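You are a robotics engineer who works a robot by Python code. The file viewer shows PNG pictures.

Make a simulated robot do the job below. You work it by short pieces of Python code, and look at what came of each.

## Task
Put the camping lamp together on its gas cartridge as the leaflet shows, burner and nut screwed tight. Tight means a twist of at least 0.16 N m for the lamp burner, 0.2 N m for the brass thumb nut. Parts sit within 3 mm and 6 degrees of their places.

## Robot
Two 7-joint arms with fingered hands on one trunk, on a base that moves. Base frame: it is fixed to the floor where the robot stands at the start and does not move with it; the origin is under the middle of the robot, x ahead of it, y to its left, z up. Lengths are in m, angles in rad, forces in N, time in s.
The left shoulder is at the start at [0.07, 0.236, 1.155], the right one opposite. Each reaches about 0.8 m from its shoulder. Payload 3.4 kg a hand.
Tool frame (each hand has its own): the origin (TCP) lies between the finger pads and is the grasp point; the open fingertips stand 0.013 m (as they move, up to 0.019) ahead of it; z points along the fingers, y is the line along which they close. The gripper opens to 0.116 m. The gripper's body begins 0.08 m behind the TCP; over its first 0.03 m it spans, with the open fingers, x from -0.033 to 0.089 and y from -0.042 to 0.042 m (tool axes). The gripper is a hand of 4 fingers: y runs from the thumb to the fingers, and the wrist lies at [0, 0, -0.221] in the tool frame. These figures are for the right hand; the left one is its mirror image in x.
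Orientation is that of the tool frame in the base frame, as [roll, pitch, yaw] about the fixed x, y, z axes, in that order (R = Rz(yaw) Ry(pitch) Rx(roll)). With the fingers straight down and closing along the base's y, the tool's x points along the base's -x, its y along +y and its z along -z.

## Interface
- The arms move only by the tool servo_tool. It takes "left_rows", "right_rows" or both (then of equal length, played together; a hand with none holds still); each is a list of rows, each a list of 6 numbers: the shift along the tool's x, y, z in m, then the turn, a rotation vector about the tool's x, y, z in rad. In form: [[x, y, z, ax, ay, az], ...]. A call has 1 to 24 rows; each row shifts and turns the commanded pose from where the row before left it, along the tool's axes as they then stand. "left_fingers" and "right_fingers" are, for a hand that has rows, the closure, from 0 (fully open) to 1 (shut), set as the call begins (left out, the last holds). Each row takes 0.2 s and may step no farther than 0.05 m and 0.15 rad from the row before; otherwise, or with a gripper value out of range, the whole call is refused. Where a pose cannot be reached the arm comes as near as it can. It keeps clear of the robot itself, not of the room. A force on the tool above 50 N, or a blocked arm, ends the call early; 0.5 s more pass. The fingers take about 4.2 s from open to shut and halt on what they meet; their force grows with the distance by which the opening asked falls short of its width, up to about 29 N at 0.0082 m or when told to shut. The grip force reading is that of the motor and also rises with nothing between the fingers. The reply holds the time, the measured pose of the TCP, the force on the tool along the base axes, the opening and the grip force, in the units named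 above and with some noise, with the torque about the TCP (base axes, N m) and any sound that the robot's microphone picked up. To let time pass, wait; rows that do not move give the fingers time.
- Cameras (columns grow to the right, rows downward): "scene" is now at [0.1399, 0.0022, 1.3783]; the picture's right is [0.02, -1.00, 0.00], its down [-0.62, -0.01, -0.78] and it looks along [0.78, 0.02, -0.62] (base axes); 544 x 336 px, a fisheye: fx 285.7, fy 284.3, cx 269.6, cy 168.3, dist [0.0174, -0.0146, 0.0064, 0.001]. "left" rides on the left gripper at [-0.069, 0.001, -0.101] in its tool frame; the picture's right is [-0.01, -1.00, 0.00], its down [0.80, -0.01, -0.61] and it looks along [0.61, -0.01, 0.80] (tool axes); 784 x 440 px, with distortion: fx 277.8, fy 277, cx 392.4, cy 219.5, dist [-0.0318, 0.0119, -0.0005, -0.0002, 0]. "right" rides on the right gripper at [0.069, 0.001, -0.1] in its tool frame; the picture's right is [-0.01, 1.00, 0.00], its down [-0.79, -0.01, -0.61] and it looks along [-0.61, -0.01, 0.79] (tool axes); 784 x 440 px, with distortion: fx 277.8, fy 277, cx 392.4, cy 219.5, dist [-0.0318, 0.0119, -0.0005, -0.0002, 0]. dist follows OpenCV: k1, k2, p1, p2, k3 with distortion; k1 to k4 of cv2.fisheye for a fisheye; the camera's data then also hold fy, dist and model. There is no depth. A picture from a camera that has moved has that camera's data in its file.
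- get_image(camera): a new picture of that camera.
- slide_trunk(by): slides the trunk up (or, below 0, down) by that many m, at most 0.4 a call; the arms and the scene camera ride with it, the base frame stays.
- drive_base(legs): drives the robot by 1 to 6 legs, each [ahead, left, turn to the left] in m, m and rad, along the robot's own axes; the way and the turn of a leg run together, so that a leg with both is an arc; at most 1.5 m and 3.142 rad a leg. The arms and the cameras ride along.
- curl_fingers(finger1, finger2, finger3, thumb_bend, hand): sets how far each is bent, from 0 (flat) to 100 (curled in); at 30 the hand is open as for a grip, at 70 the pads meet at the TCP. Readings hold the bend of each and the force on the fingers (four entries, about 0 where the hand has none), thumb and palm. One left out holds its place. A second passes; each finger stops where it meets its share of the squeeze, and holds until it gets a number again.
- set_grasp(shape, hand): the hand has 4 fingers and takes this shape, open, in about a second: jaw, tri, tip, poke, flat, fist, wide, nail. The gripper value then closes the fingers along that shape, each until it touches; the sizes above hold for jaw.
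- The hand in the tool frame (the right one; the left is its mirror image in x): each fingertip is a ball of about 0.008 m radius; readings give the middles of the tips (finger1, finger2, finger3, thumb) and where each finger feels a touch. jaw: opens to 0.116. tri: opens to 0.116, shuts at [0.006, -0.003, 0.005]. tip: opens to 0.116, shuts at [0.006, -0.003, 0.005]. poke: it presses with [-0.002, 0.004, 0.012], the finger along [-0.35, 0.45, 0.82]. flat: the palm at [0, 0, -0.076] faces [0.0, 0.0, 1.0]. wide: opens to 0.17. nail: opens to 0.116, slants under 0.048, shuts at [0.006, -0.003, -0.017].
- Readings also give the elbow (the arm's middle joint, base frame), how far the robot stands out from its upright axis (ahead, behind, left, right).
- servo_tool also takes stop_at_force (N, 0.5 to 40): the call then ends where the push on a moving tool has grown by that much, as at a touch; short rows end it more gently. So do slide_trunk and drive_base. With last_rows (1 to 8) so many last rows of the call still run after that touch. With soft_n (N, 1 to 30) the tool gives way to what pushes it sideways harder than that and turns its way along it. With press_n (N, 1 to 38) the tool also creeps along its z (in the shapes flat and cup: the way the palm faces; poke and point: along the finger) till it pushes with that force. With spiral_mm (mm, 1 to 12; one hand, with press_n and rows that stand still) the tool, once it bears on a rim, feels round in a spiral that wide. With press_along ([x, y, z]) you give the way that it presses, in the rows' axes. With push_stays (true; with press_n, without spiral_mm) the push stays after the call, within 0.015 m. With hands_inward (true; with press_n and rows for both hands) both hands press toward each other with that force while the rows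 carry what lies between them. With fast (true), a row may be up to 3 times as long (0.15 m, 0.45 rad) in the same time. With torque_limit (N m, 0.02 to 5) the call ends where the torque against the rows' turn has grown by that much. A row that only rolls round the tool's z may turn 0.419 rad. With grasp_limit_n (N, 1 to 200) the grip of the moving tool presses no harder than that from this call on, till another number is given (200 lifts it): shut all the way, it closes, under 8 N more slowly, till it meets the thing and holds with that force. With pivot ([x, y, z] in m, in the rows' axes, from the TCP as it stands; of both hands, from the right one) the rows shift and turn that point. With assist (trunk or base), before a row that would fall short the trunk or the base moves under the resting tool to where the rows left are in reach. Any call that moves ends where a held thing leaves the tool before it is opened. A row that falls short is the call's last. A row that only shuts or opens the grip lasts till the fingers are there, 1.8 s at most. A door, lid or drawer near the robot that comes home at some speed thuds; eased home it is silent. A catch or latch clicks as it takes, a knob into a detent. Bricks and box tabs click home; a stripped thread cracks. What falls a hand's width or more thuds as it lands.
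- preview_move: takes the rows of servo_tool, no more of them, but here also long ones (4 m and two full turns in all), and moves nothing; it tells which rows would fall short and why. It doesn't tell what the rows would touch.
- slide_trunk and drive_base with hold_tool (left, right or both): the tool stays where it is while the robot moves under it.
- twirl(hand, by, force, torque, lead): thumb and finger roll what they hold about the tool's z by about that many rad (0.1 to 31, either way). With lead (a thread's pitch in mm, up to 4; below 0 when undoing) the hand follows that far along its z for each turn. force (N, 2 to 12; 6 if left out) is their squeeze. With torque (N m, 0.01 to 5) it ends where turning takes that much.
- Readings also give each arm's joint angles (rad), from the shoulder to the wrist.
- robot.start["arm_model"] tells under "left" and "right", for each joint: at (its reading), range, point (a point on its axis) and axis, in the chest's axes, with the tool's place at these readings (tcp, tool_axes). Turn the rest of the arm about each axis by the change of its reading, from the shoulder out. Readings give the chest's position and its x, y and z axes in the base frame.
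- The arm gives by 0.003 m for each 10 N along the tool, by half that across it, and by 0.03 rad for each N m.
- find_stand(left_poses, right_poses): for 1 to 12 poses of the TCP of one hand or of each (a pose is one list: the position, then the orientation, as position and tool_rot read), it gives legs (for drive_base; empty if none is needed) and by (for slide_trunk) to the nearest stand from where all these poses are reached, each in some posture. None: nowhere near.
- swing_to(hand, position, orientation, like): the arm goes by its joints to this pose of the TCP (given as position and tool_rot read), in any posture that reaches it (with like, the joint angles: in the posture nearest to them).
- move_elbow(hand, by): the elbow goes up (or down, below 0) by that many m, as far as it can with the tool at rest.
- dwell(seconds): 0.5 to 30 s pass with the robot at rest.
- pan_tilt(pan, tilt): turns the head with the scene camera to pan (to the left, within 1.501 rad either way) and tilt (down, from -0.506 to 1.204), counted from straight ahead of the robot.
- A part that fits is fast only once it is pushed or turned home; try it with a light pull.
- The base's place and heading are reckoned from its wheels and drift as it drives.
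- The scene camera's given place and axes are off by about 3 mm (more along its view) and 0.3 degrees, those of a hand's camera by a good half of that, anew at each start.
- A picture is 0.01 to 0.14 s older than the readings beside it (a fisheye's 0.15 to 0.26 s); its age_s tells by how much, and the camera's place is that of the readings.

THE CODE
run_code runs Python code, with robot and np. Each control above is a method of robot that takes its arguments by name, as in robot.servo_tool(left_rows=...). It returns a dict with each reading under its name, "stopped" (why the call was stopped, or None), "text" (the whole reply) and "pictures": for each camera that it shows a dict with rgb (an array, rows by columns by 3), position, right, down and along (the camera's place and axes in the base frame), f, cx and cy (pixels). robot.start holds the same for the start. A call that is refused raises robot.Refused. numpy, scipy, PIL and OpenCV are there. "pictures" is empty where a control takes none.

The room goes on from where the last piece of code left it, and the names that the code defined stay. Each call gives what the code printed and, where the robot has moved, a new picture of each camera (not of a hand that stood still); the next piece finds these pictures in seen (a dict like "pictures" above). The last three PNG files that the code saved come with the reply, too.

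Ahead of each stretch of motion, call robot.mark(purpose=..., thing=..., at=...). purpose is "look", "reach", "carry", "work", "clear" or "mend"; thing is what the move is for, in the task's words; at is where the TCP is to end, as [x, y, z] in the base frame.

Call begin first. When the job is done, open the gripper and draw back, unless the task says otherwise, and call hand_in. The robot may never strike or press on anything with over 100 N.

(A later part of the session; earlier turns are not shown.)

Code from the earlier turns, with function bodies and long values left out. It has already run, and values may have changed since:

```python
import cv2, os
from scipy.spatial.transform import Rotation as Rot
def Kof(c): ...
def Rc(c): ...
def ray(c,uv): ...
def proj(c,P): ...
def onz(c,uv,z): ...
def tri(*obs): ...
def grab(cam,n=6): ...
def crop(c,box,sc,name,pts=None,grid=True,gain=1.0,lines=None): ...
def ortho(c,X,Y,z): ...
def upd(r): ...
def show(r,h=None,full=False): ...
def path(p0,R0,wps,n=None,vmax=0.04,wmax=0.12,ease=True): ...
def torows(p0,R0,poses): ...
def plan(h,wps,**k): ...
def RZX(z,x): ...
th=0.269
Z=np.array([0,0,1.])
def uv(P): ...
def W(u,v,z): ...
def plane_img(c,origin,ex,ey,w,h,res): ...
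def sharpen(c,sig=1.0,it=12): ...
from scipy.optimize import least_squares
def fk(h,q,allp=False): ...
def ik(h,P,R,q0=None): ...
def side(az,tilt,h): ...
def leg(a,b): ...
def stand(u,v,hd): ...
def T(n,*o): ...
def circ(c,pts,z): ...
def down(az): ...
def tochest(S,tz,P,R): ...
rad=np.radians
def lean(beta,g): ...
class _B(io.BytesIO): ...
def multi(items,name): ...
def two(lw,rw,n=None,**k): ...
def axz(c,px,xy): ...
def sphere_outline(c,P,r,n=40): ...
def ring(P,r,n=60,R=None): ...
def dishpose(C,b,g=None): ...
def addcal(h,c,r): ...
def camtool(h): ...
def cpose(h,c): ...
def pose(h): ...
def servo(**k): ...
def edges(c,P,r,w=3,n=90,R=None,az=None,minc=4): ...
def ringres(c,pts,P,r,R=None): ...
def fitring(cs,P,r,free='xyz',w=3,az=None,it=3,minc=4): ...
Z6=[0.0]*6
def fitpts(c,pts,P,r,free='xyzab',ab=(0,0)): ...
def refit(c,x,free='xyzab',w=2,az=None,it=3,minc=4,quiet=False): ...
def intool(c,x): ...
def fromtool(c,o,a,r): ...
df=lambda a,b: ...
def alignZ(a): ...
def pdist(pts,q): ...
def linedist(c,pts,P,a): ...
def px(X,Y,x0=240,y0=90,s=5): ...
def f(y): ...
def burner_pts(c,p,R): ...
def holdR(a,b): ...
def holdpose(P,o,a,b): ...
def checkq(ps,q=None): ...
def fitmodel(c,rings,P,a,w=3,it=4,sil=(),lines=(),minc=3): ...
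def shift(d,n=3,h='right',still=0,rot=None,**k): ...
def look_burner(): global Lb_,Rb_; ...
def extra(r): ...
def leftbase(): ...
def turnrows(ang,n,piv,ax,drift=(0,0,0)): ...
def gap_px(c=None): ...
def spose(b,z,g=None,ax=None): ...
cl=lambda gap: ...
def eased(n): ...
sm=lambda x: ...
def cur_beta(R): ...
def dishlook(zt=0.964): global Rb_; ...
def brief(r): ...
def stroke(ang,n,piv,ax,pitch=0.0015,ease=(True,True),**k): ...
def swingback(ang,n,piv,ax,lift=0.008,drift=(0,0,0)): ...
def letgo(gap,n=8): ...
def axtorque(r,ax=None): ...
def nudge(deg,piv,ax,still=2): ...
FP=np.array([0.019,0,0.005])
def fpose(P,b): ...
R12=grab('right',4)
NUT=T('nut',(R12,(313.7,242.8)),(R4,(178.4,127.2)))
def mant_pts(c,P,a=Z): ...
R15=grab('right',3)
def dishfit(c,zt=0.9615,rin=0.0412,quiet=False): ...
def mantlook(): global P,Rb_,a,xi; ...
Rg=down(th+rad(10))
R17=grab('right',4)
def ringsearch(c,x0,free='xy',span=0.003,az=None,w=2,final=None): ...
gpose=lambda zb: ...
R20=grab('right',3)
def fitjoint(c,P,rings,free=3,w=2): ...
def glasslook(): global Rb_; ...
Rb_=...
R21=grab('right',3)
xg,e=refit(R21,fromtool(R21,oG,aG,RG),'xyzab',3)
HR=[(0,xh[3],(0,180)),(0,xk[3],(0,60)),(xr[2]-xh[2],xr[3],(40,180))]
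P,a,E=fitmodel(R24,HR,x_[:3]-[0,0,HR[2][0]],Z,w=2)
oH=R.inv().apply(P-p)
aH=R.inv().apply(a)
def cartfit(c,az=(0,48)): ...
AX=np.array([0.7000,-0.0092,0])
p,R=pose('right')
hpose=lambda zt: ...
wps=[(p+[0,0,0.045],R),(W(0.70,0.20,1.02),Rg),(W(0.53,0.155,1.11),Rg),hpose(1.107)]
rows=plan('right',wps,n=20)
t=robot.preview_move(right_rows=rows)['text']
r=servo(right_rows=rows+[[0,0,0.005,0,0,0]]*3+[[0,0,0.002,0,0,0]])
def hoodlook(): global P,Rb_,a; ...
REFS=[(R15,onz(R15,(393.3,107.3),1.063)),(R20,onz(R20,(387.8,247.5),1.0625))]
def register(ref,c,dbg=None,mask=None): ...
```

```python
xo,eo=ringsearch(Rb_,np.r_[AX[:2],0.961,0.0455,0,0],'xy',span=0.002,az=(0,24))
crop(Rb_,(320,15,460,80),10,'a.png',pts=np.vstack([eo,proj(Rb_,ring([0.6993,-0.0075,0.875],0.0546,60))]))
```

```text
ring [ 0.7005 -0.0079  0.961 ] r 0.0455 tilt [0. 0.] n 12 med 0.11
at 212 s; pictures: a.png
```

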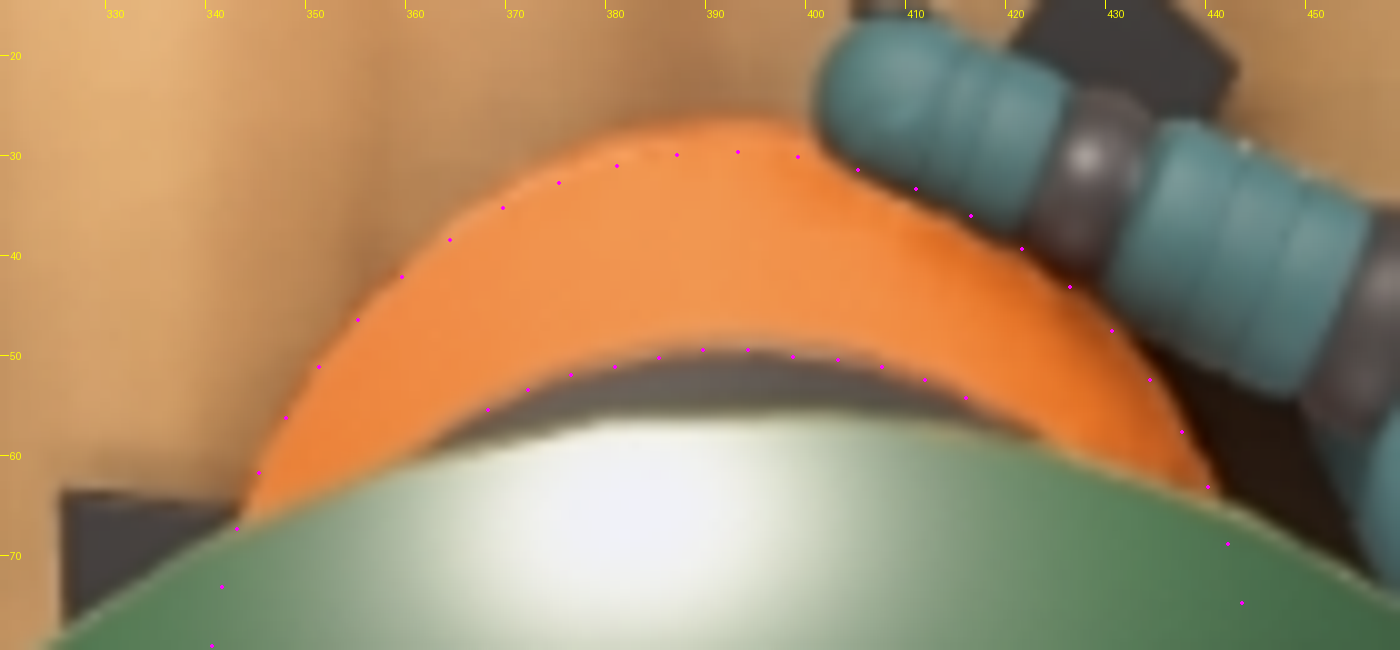

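```python
def hoodlook():
    global Rb_,P,a
    Rb_=grab('right',3); p,R=cpose('right',Rb_)
    P,a,E=fitmodel(Rb_,HR,p+R.apply(oH),R.apply(aH),w=2.5); hole=P-0.012*a
    t1=register(R20,Rb_,True)(REFS[1][1]); xc,e=cartfit(Rb_); print('in hand',R.inv().apply(P-p),'d reg',t1-hole,'d cart',xc[:2]+[0.0007,-0.0005]-hole[:2])
    S=grab('scene',8)
    multi([(Rb_,(270,10,520,270),4,dict(pts=np.vstack([e]+[k for k in E[1:] if len(k)]))),(S,(140,125,220,240),8)],'a.png'); return t1-hole
p,R=pose('right'); ps=[(p+[0.001,0.0007,-0.001*i],R) for i in range(0,8)]
r=servo(right_rows=torows(p,R,ps)+[Z6]*2,stop_at_force=2.5); brief(r); d=hoodlook()
```

```text
t 214.3 None | R F [0.0, -0.1, -0.98] T [0.02, 0.01, 0.03] ff [3.8, 5.7, 3.8, 0.0, 6.3] | L F [0.88, 0.28, 0.1] T [0.08, 0.06, 0.05] q [1.655, 0.25, -1.452, 1.316, -1.531, 1.73, 1.464] []
model [ 0.6997 -0.0095  1.0815] tilt [ 0.05 -0.17] [90, 28, 55] med 0.10
reg [-0.0002  0.0002 -0.0019 -0.001   0.     -0.0009] inl [(453, 476), (142, 162), (8, 10)]
in hand [-0.      0.0015  0.0004] d reg [ 0.0002  0.     -0.0051] d cart [0.0005 0.0006]
at 214 s; pictures: scene, right, a.png
```

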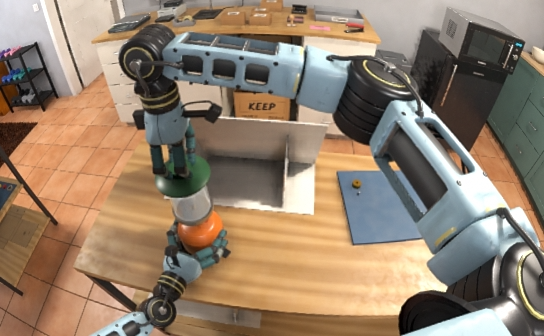

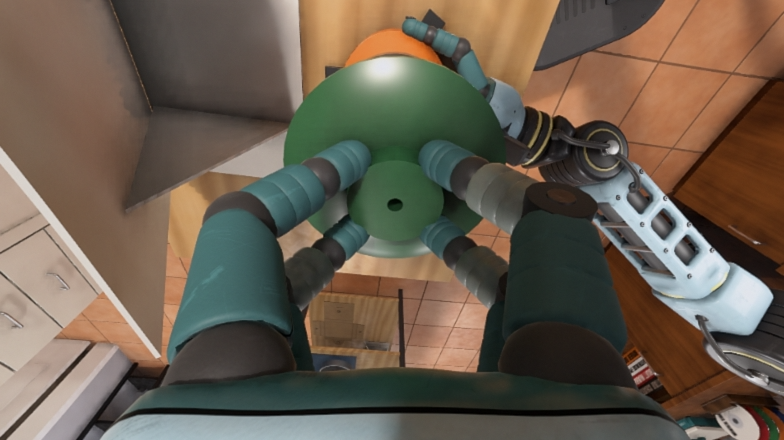

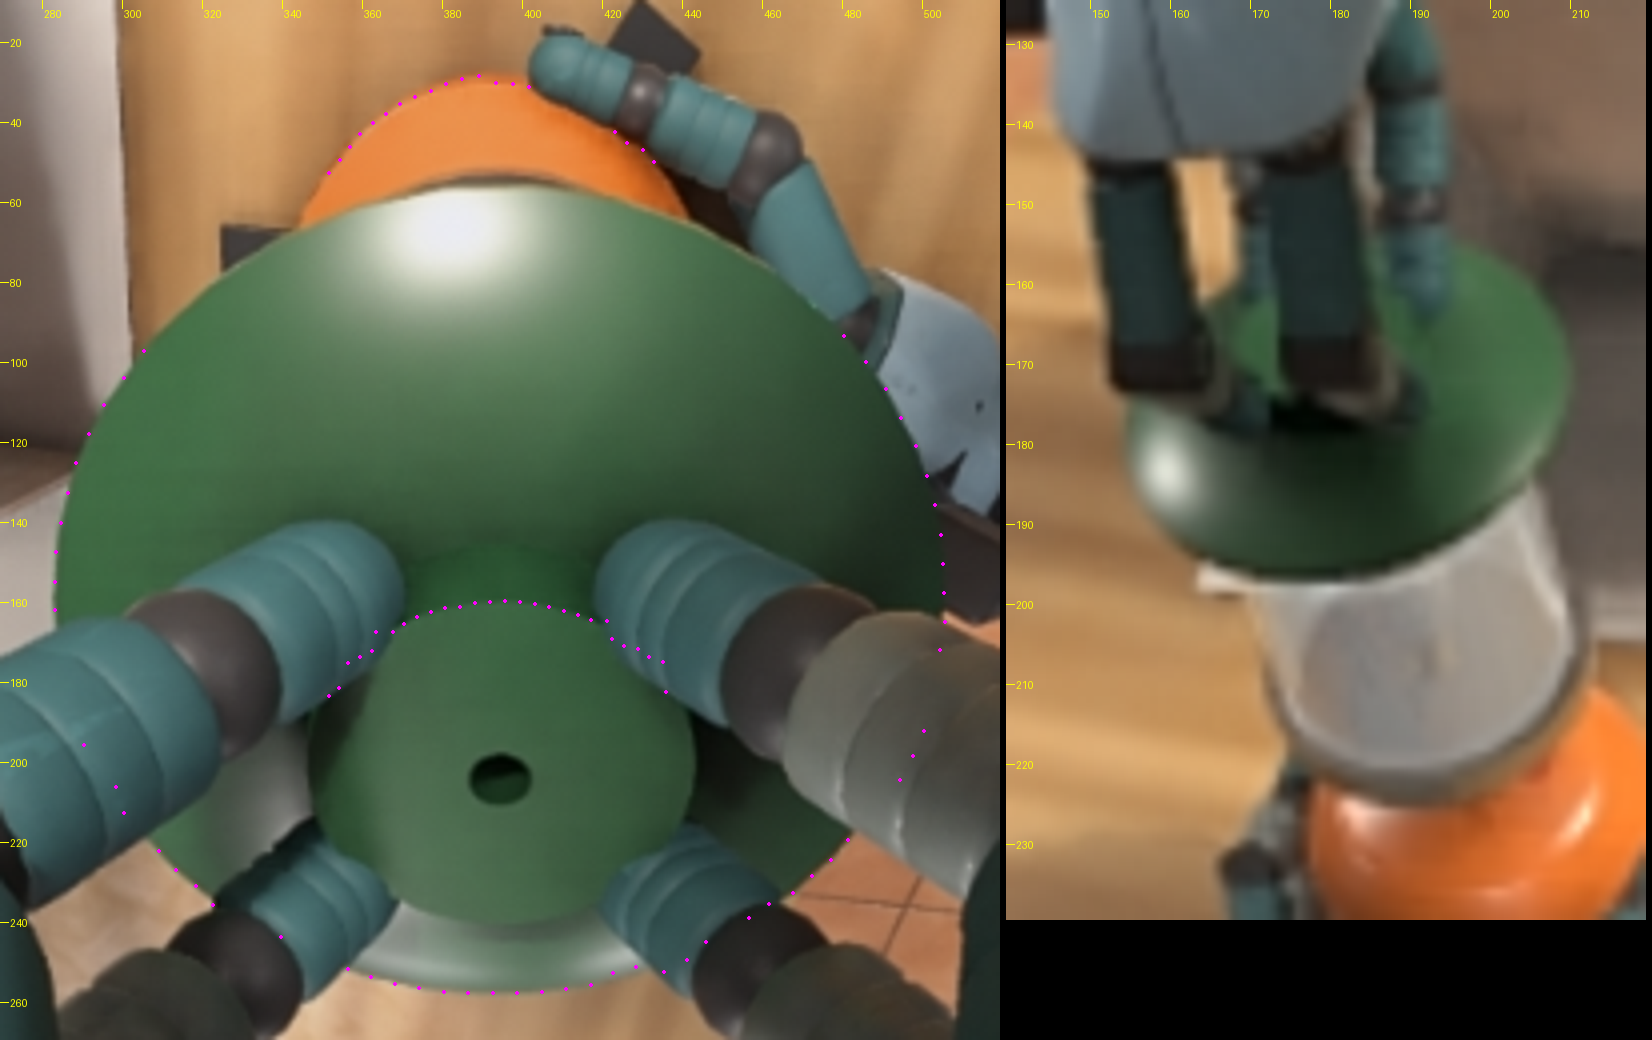

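```python
p,R=pose('right'); zs=np.r_[np.arange(1,13)*0.001,0.012+np.arange(1,13)*0.0018]
ps=[(p+[0.0001,0.0,-z],R) for z in zs]
r=servo(right_rows=torows(p,R,ps),stop_at_force=3); brief(r); d=hoodlook()
```

```text
t 219.6 stopped in row 24 (right hand): the force on the tool changed by as much as was asked; the commanded pose now lies on the row's line, as far along as the tool got | R F [-0.8, -0.4, -0.9] T [0.0, 0.01, -0.01] ff [3.9, 6.7, 4.3, 0.1, 6.4] | L F [0.5, 0.4, 0.0] T [0.07, -0.02, 0.06] q [1.609, 0.264, -1.48, 1.342, -1.562, 1.681, 1.473] []
model [ 0.7014 -0.0087  1.0516] tilt [-0.04  0.21] [80, 27, 52] med 0.41
reg [-0.0015 -0.0004 -0.0004 -0.0013  0.0009  0.0014] inl [(576, 598), (196, 229), (11, 11)]
in hand [-0.      0.0012  0.0004] d reg [-0.0002  0.0001  0.0232] d cart [0.0002 0.0006]
at 220 s; pictures: scene, right, a.png
```

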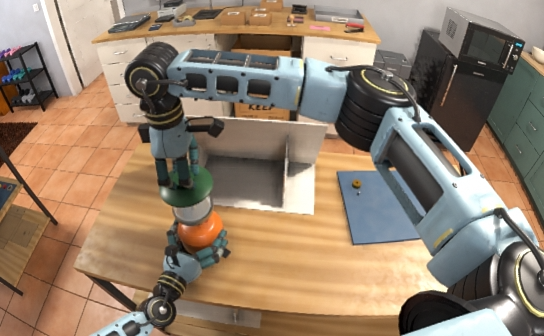

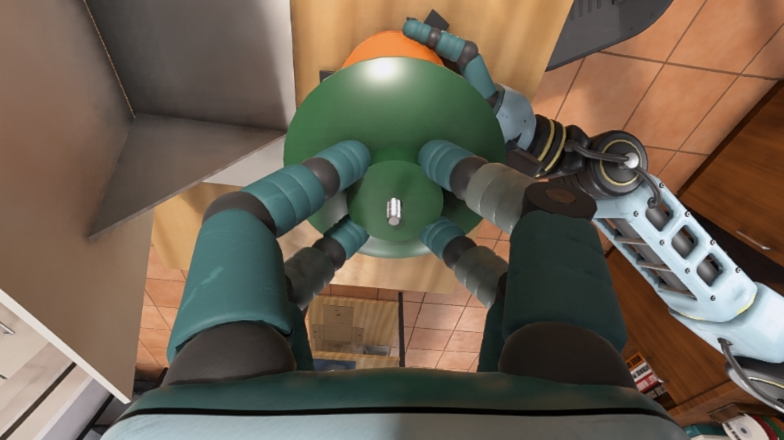

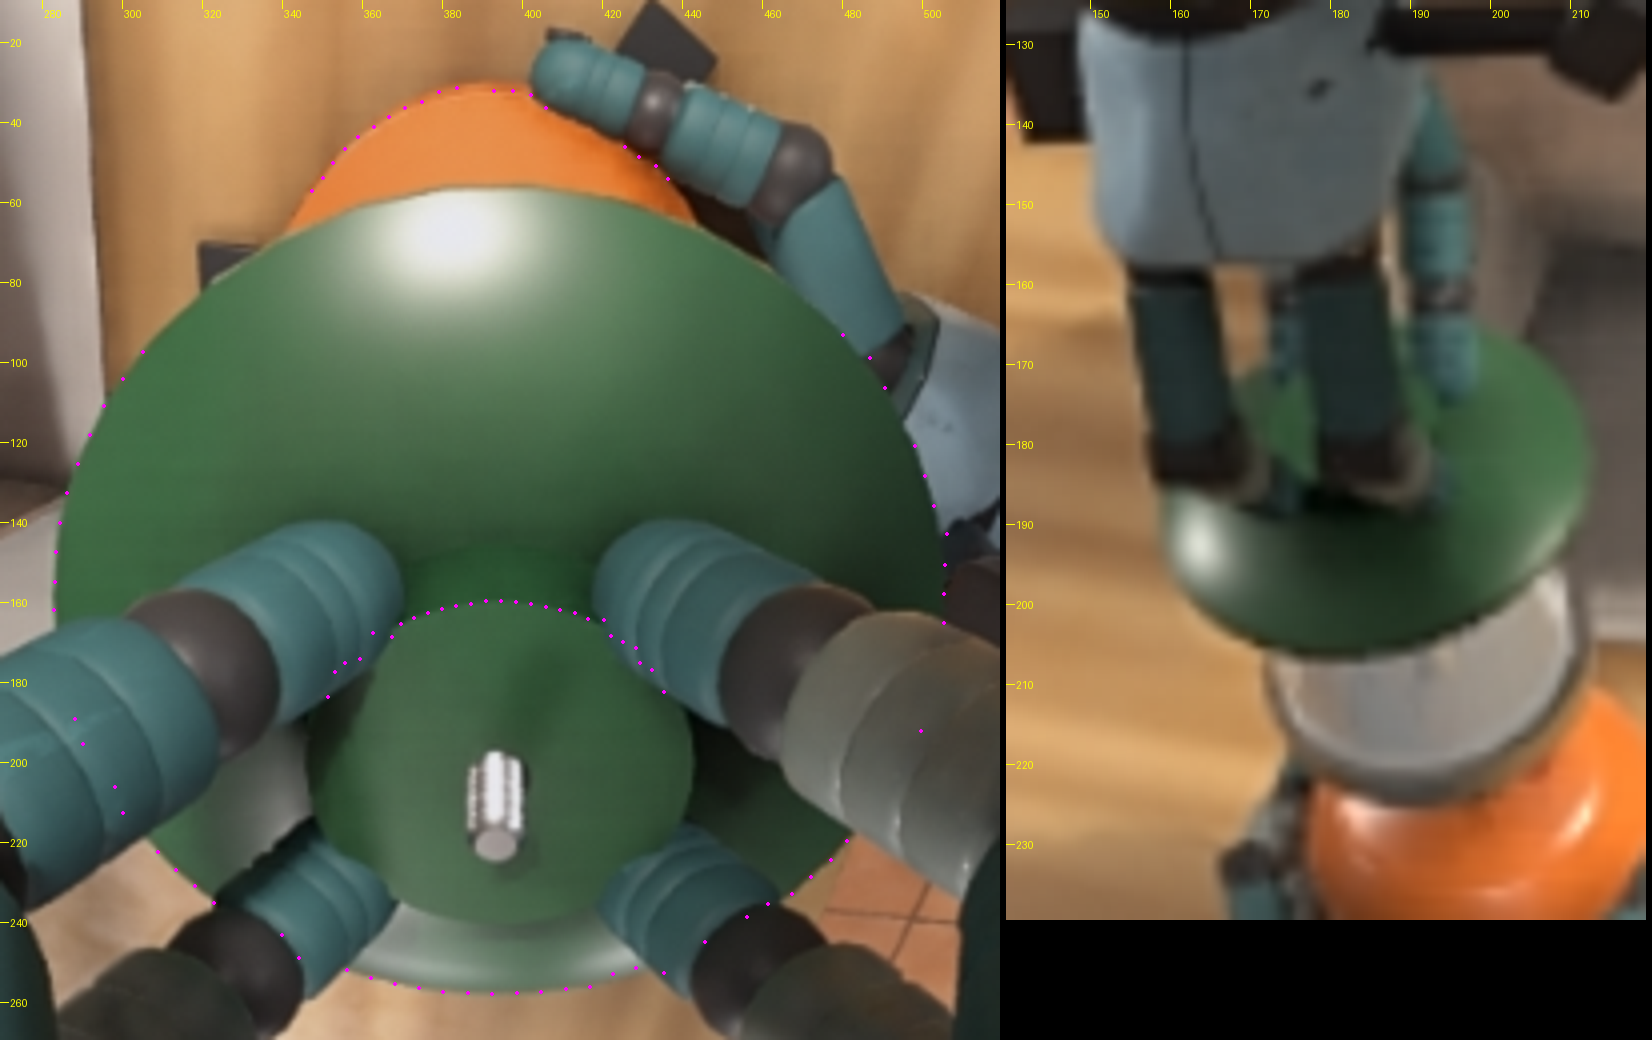

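```python
robot.mark(purpose="clear",thing="hood",at=W(0.40,0.155,1.09).tolist())
r=letgo(0.045,7); assert max(r['right_finger forces'])<0.5
R25=grab('right',3); p,R=cpose('right',R25); HR2=[(0,HR[1][1],(0,180)),HR[2]]
Ph,ah,E=fitmodel(R25,HR2,P,a,w=2.5); print('hood top over glass top',Ph[2]-xg[2])
crop(R25,(335,135,455,250),8,'b.png',gain=1.3,pts=np.vstack([E[0],proj(R25,ring(Ph,0.0034,12)),proj(R25,ring(Ph+[0,0,0.012],0.0021,10))]))
assert np.hypot(*ah[:2])<0.03
wps=[(p+[0.01,0.003,0.025],R),(W(0.52,0.165,1.07),down(th+rad(50))),(W(0.70,0.24,0.99),down(th+rad(110))),fpose(np.r_[NUT[:2],0.885],150)]
rows=plan('right',wps,n=24); print(np.linalg.norm(np.array(rows)[:,3:],axis=1).max(),np.linalg.norm(np.array(rows)[:,:3],axis=1).max())
t=robot.preview_move(right_rows=rows)['text']; assert t.startswith('every'),t
robot.mark(purpose="reach",thing="brass thumb nut",at=fpose(np.r_[NUT[:2],0.838],150)[0].tolist())
r=servo(right_rows=rows); brief(r)
R26=grab('right',4); q=proj(R26,NUT).astype(int)
crop(R26,(q[0]-70,q[1]-50,q[0]+70,q[1]+70),8,'a.png',gain=1.3,pts=np.vstack([proj(R26,ring(NUT,0.013,24)),proj(R26,NUT)]))
```

```text
open 222.1 0.0445 [0.0, 0.3, 0.0, 0.0, 0.0, 0.0] [-0.39, 0.22, 0.62] [-0.02, 0.02, 0.01]
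model [ 0.7011 -0.0084  1.0514] tilt [ 0.09 -0.04] [89, 56] med 0.11
hood top over glass top 0.01895613023726539
0.11439098771541589 0.03136870773297645
t 228.1 None | R F [-0.6, 0.0, -0.2] T [0.01, 0.02, 0.02] ff [0.1, 0.1, 0.0, 0.1, 0.1] | L F [-1.6, -1.2, 0.5] T [0.09, 0.01, 0.07] q [1.276, 1.225, -1.55, 1.333, -1.606, 1.295, -1.944] []
at 228 s; pictures: scene, right, b.png, a.png
```

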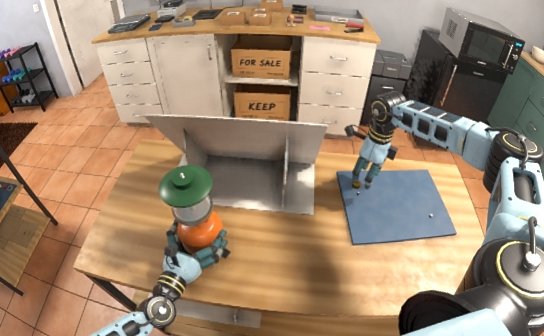

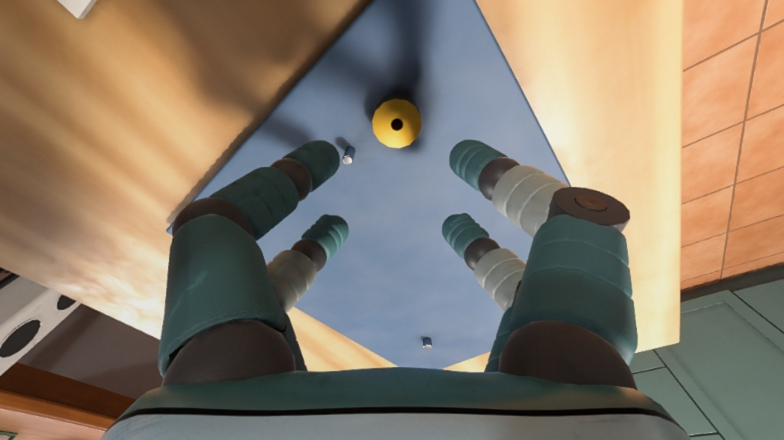

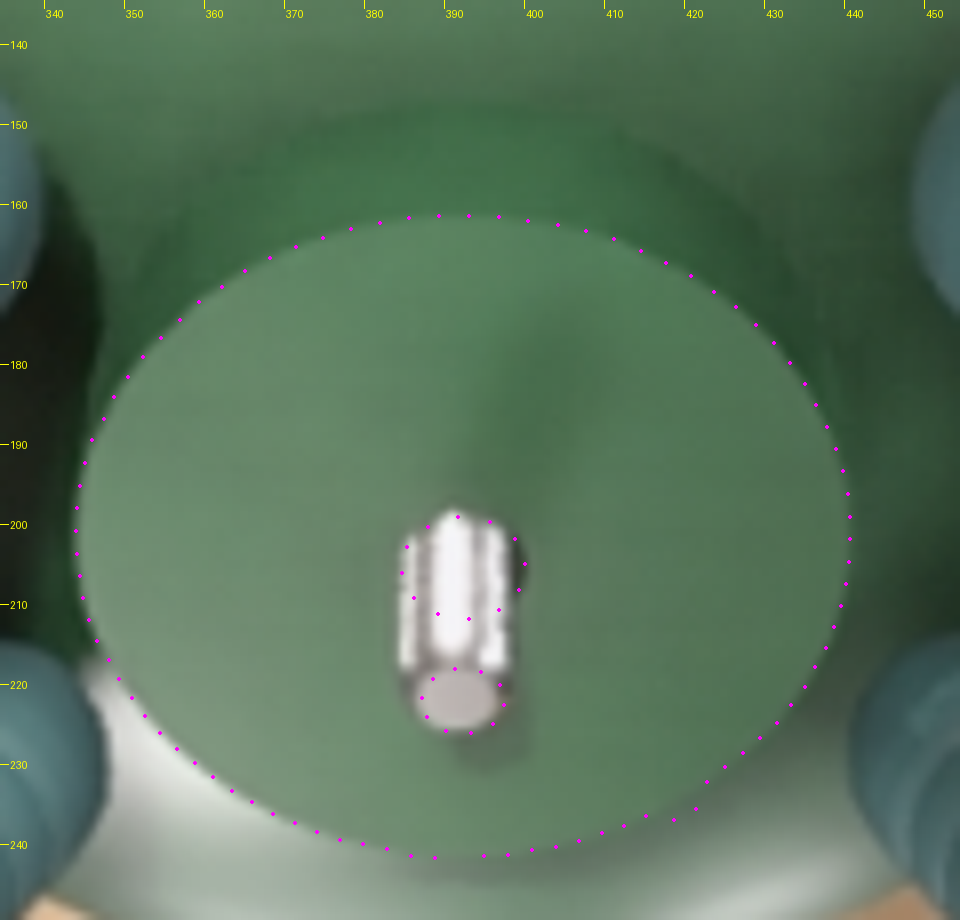

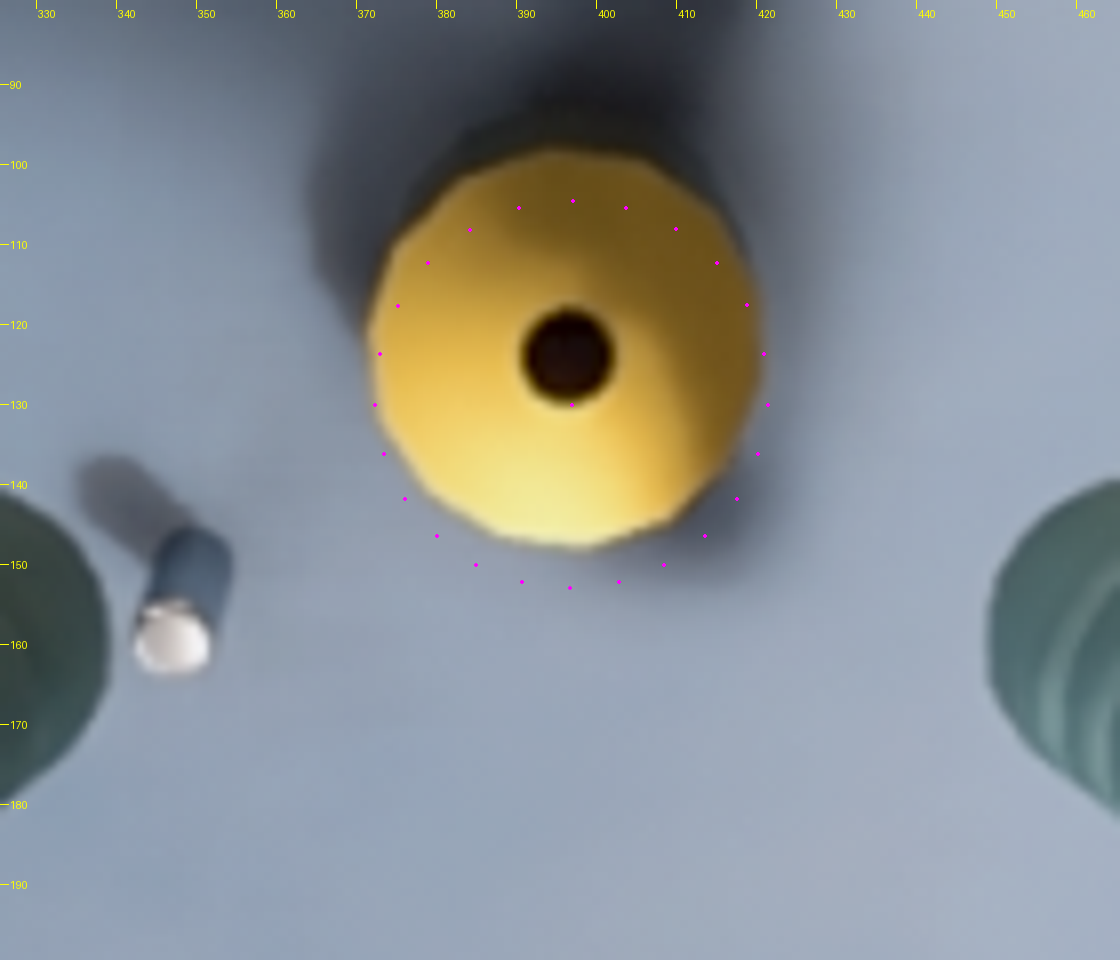

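```python
print(tri((R26,(396.5,123.8)),(R17,(392.5,283.5)),(R12,(313.7,242.8))))
nt12=[(299.5,241),(304,233.8),(312,232.3),(322,236),(327.7,244),(323,251),(315,253),(305,249.5)]; nb12=[(305,226),(310,223.7),(316,223.3),(323,226),(328,231)]
c1=circ(R12,nt12,0.8435); print(c1)
for z in (0.828,0.830,0.832): print(circ(R12,nb12,z)[0],np.linalg.norm(onz(R12,nb12,z)[:,:2]-c1[0][:2],axis=1))
N1=onz(R26,(396.5,123.8),0.843); xn,_=refit(R26,np.r_[N1,0.013,0,0],'xyr',2); xnh,_=refit(R26,np.r_[N1,0.0031,0,0],'xyr',2)
r=servo(right_rows=plan('right',[fpose(np.r_[xn[:2],0.841],150)],n=8)+[Z6]*2,right_fingers=cl(0.038)); brief(r)
R27=grab('right',3); p,R=cpose('right',R27); x_,e=ringsearch(R27,xn,'xy',final='xyz'); print(R.inv().apply(x_[:3]-p),p+R.apply(FP))
crop(R27,(320,105,470,215),8,'a.png',gain=1.5,pts=np.vstack([e,proj(R27,ring(x_[:3]-[0,0,0.014],xn[3],30))]))
```

```text
(array([1.0097, 0.312 , 0.8418]), [0.0003, 0.001, 0.0009])
(array([1.01  , 0.3126, 0.8435]), 0.013, 0.0002)
[1.0079 0.3133 0.828 ] [0.013  0.0118 0.0113 0.0106 0.0111]
[1.0098 0.3133 0.83  ] [0.0135 0.013  0.0129 0.0123 0.0121]
[1.0117 0.3134 0.832 ] [0.0142 0.0144 0.0146 0.014  0.0132]
ring [1.0093 0.3122 0.843 ] r 0.0129 tilt [0. 0.] n 90 med 0.20
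ring [1.0093 0.3122 0.843 ] r 0.0031 tilt [0. 0.] n 90 med 0.01
t 230.2 None | R F [0.08, 0.28, -0.34] T [-0.01, -0.01, 0.0] ff [0.0, 0.0, 0.0, 0.1, 0.0] | L F [-1.02, -1.91, -0.04] T [0.08, 0.09, 0.06] q [1.197, 1.15, -1.566, 1.22, -1.597, 1.201, -1.983] []
ring [1.0097 0.3123 0.8428] r 0.0129 tilt [0. 0.] n 90 med 0.20
[ 0.0164 -0.0006  0.0032] [1.0074 0.3136 0.841 ]
at 230 s; pictures: scene, right, a.png
```

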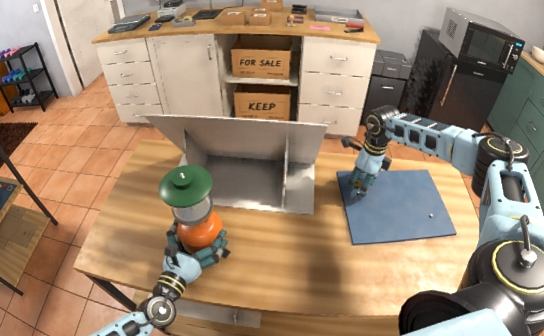

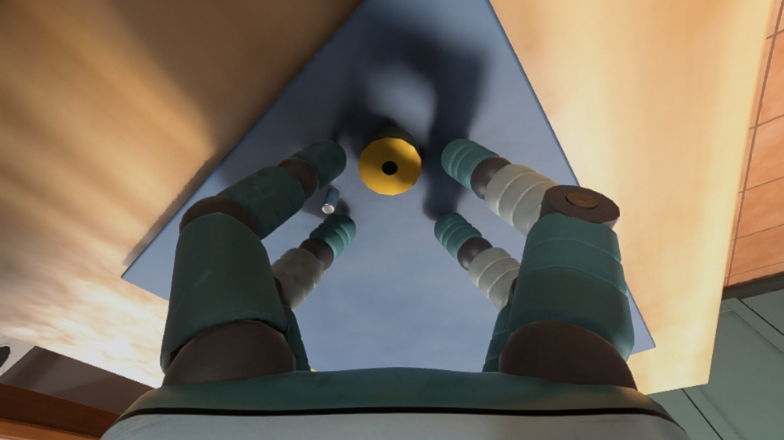

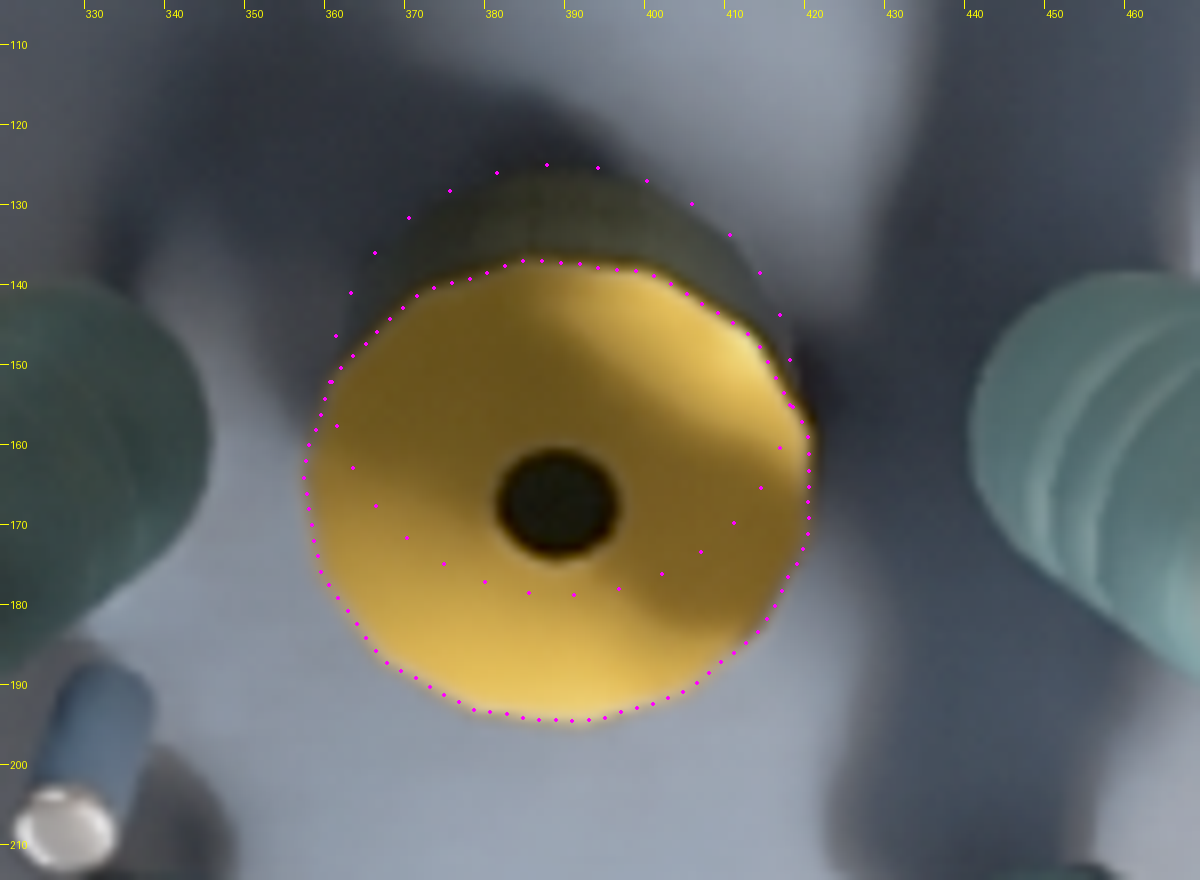

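```python
r=servo(right_rows=[[-0.0010,-0.0007,0.0012,0,0,0]]*2+[Z6]*3); brief(r)
R27=grab('right',3); p,R=cpose('right',R27); x_,e=ringsearch(R27,x_,'xy',final='xyz'); o=R.inv().apply(x_[:3]-p); print(o)
if abs(o[0]-0.0188)<0.001 and abs(o[1]-0.001)<0.002 and o[2]<0.0016:
    r=servo(right_rows=[Z6]*8,right_fingers=1.0,grasp_limit_n=7); brief(r); print(r['right_finger_gap'],r['right_grip_force'],r['right_fingertips'],r.get('right_touch'))
    R27=grab('right',3); p,R=cpose('right',R27); x_,e=ringsearch(R27,x_,'xy',final='xyz'); o=R.inv().apply(x_[:3]-p); print(o)
crop(R27,(320,105,470,215),8,'a.png',gain=1.5,pts=np.vstack([e,proj(R27,ring(x_[:3]-[0,0,0.013],xn[3],30))]))
```

```text
t 231.4 None | R F [0.31, 0.14, 0.99] T [0.03, -0.01, 0.02] ff [1.0, 0.0, 0.0, 0.1, 0.1] | L F [-1.44, -1.14, 0.13] T [0.06, 0.13, 0.05] q [1.192, 1.159, -1.567, 1.234, -1.599, 1.192, -1.976] []
ring [1.0105 0.3117 0.8438] r 0.0129 tilt [0. 0.] n 90 med 0.21
[0.0189 0.0008 0.001 ]
t 234.8 None | R F [0.15, 0.39, 1.04] T [0.01, -0.01, 0.0] ff [4.2, 0.1, 0.1, 0.0, 3.6] | L F [-1.57, -1.07, -0.08] T [0.09, 0.06, 0.05] q [1.192, 1.159, -1.567, 1.234, -1.599, 1.192, -1.976] []
0.0154 3.3 [[0.0191, 0.0198, 0.0049], [-0.019, 0.0049, 0.0031], [-0.0184, -0.0098, 0.0042], [0.0189, -0.0182, 0.004]] [[0.017, 0.0149, 0.0058], None, None, [0.0175, -0.0123, 0.0043]]
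ring [1.0114 0.3132 0.8441] r 0.0129 tilt [0. 0.] n 86 med 0.20
[0.0184 0.0024 0.0005]
at 235 s; pictures: scene, right, a.png
```

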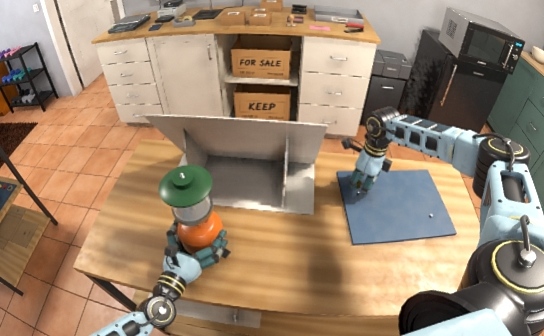

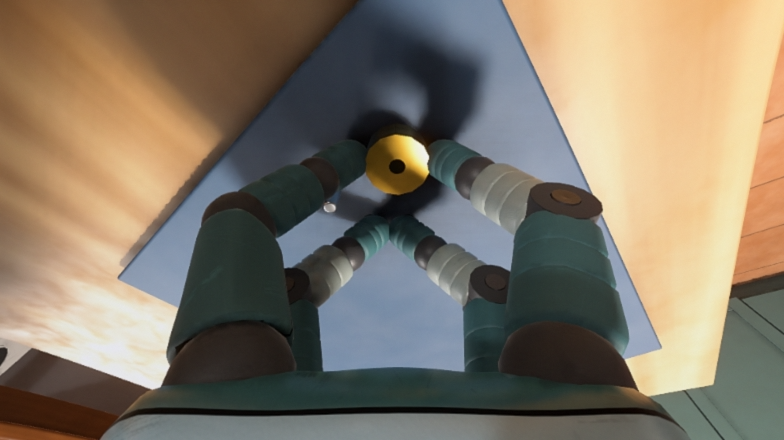

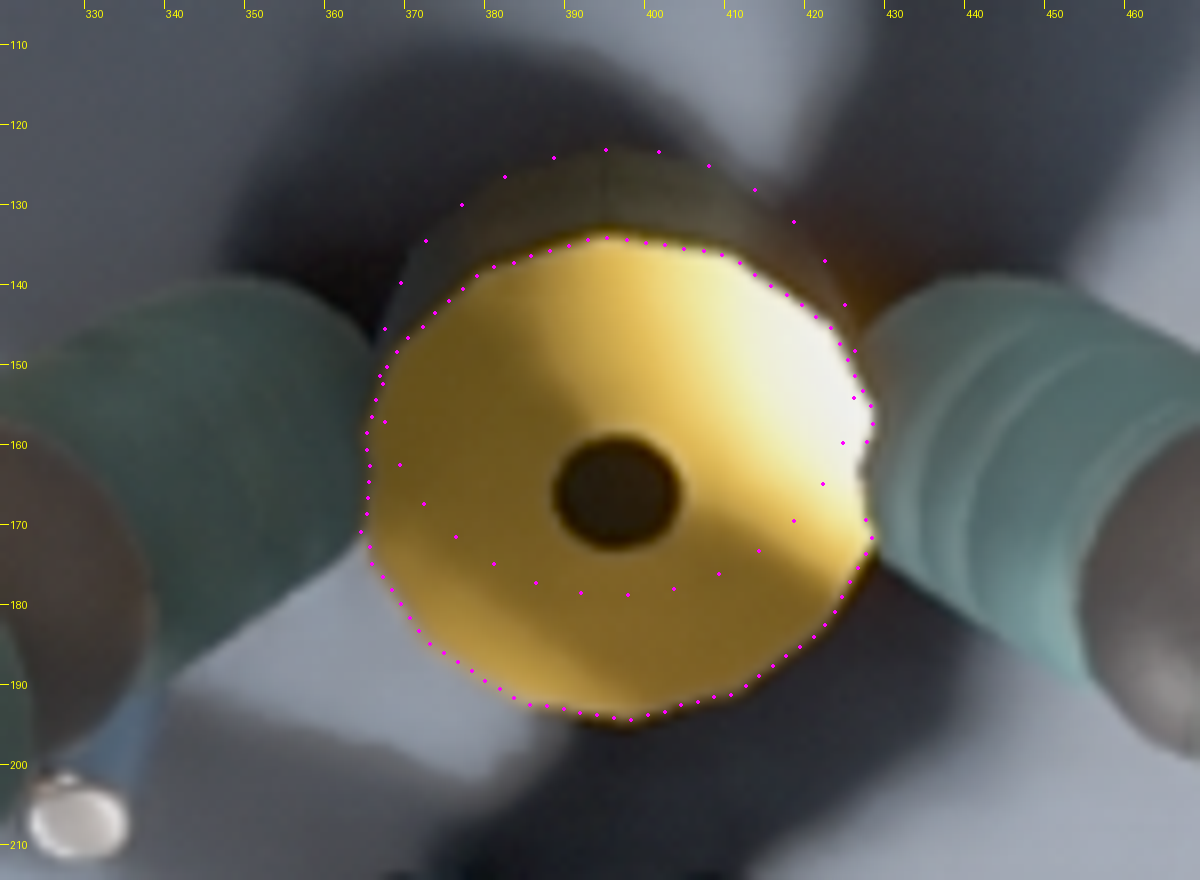

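```python
HN=0.013; NR=[(0,0.0129,(0,180)),(0,0.0031,(0,180)),(-HN,0.0129,(0,55))]
P,a,E=fitmodel(R27,NR,x_[:3],Z,w=2,minc=2); oN=R.inv().apply(P-p); aN=R.inv().apply(a); print(oN,aN)
AX=np.array([0.6995,-0.0090,0]); Rn_=down(th+rad(250)); tgt=(AX+[0,0,1.063+0.022+HN]-Rn_.apply(oN),Rn_)
wps=[(p+[0,0,0.04],R),(W(0.71,0.25,0.99),down(th+rad(185))),(W(0.54,0.165,1.10),down(th+rad(225))),tgt]
rows=plan('right',wps,n=20)+[[0,0,0.004,0,0,0]]*3+[[0,0,0.002,0,0,0]]; t=robot.preview_move(right_rows=rows)['text']; assert t.startswith('every'),t
robot.mark(purpose="carry",thing="brass thumb nut",at=(tgt[0]-[0,0,0.028]).tolist())
r=servo(right_rows=rows); brief(r); print(r['right_grip_force'])
def nutlook(w=3):
    global Rb_,P,a,Pk
    Rb_=grab('right',3); p,R=cpose('right',Rb_)
    P,a,E=fitmodel(Rb_,NR,p+R.apply(oN),R.apply(aN),w=w,minc=2)
    xr_,er=ringsearch(Rb_,np.r_[AX[:2],1.0514+HR[2][0],HR[2][1],0,0],'xy',az=(40,180),final='xyz')
    Pk=xr_[:3]-[0,0,HR[2][0]]; tip=Pk+[0,0.0003,0.012]; d=tip-(P-HN*a)
    print('in hand',R.inv().apply(P-p),R.inv().apply(a),'rod tip - nut bottom',d)
    S=grab('scene',6)
    multi([(Rb_,(275,10,515,230),4,dict(gain=1.3,pts=np.vstack([er]+[k for k in E if len(k)]))),(S,(150,135,220,215),10)],'a.png'); return d
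d=nutlook()
```

```text
model [1.0112 0.3132 0.8445] tilt [-0.63  0.24] [89, 90, 26] med 0.20
[0.0186 0.0024 0.0001] [ 0.013  -0.0014 -0.9999]
t 240.7 None | R F [0.2, -0.4, -0.7] T [-0.02, 0.01, -0.01] ff [3.1, 0.0, 0.1, 0.0, 3.4] | L F [0.3, 0.5, -0.4] T [0.04, 0.04, 0.07] q [1.646, 0.276, -1.435, 1.304, -1.548, 1.745, -2.766] []
3.6
model [ 0.7015 -0.0093  1.0807] tilt [ 0.63 -0.06] [87, 90, 28] med 0.30
ring [ 0.6997 -0.0096  1.0292] r 0.0544 tilt [0. 0.] n 58 med 0.11
in hand [0.0184 0.0022 0.0007] [-0.0053 -0.015  -0.9999] rod tip - nut bottom [-0.0016  0.0001 -0.0051]
at 241 s; pictures: scene, right, a.png
```

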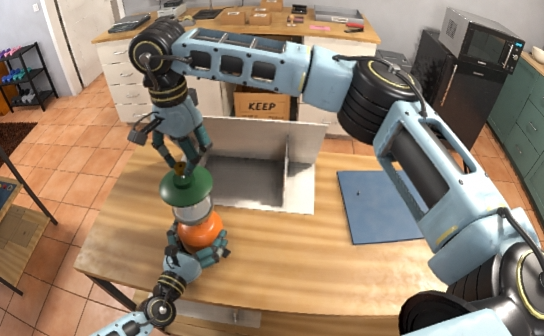

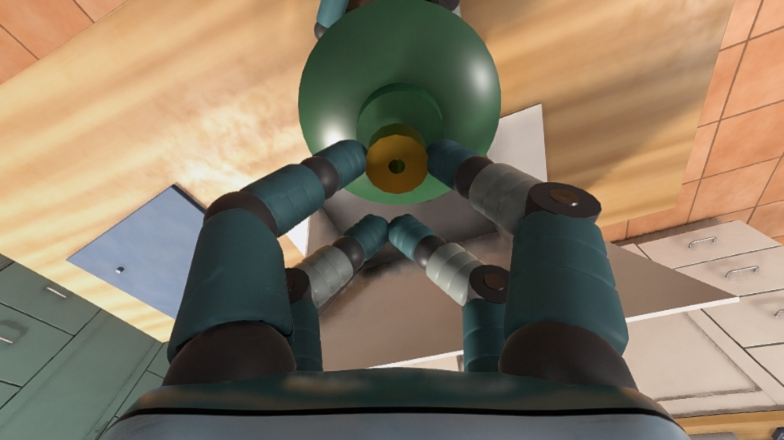

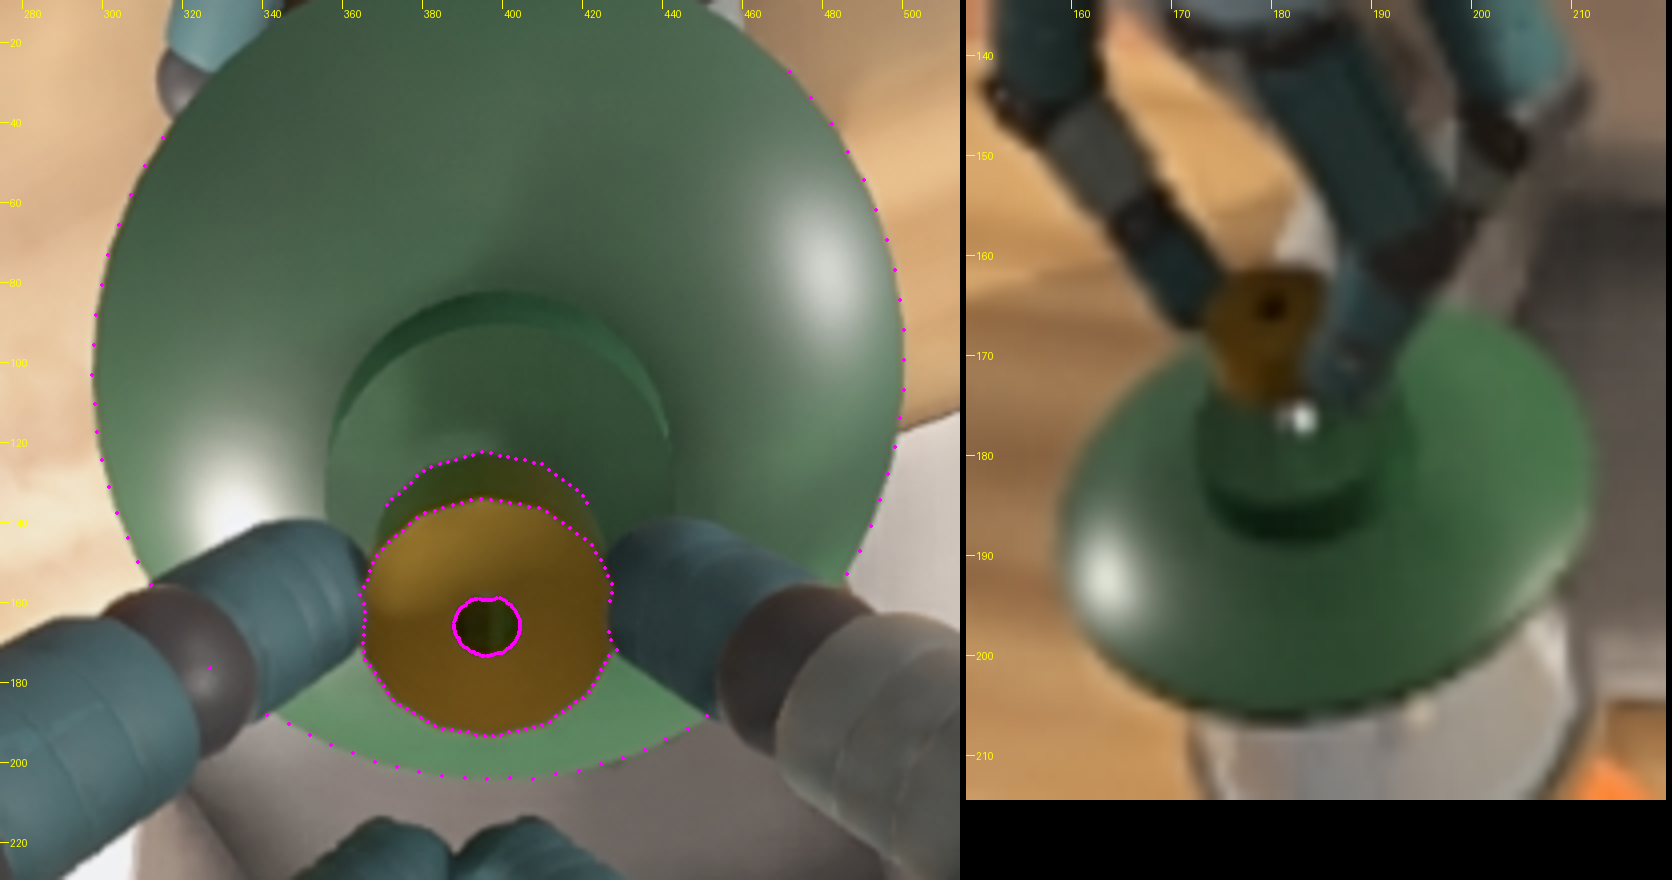

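```python
p,R=pose('right'); oN=R.inv().apply(P-p)*0.5+oN*0.5; aN=np.array([0.003,-0.008,-1.0]); aN/=np.linalg.norm(aN)
ps=[(p+[d[0]*0.65,d[1]*0.65,-0.0008*i],R) for i in range(1,5)]
r=servo(right_rows=torows(p,R,ps)+[Z6]*2); brief(r); d=nutlook()
```

```text
t 242.0 None | R F [0.34, 0.17, -0.25] T [0.04, 0.01, 0.03] ff [3.2, 0.0, 0.1, 0.0, 3.4] | L F [1.31, 0.48, -0.18] T [0.06, 0.02, 0.04] q [1.639, 0.274, -1.44, 1.297, -1.553, 1.737, -2.773] []
model [ 0.6999 -0.0085  1.0767] tilt [0.57 0.1 ] [87, 90, 28] med 0.30
ring [ 0.6993 -0.0105  1.0296] r 0.0544 tilt [0. 0.] n 59 med 0.10
in hand [0.0184 0.0021 0.0006] [-0.0072 -0.013  -0.9999] rod tip - nut bottom [-0.0005 -0.0017 -0.0007]
at 242 s; pictures: scene, right, a.png
```

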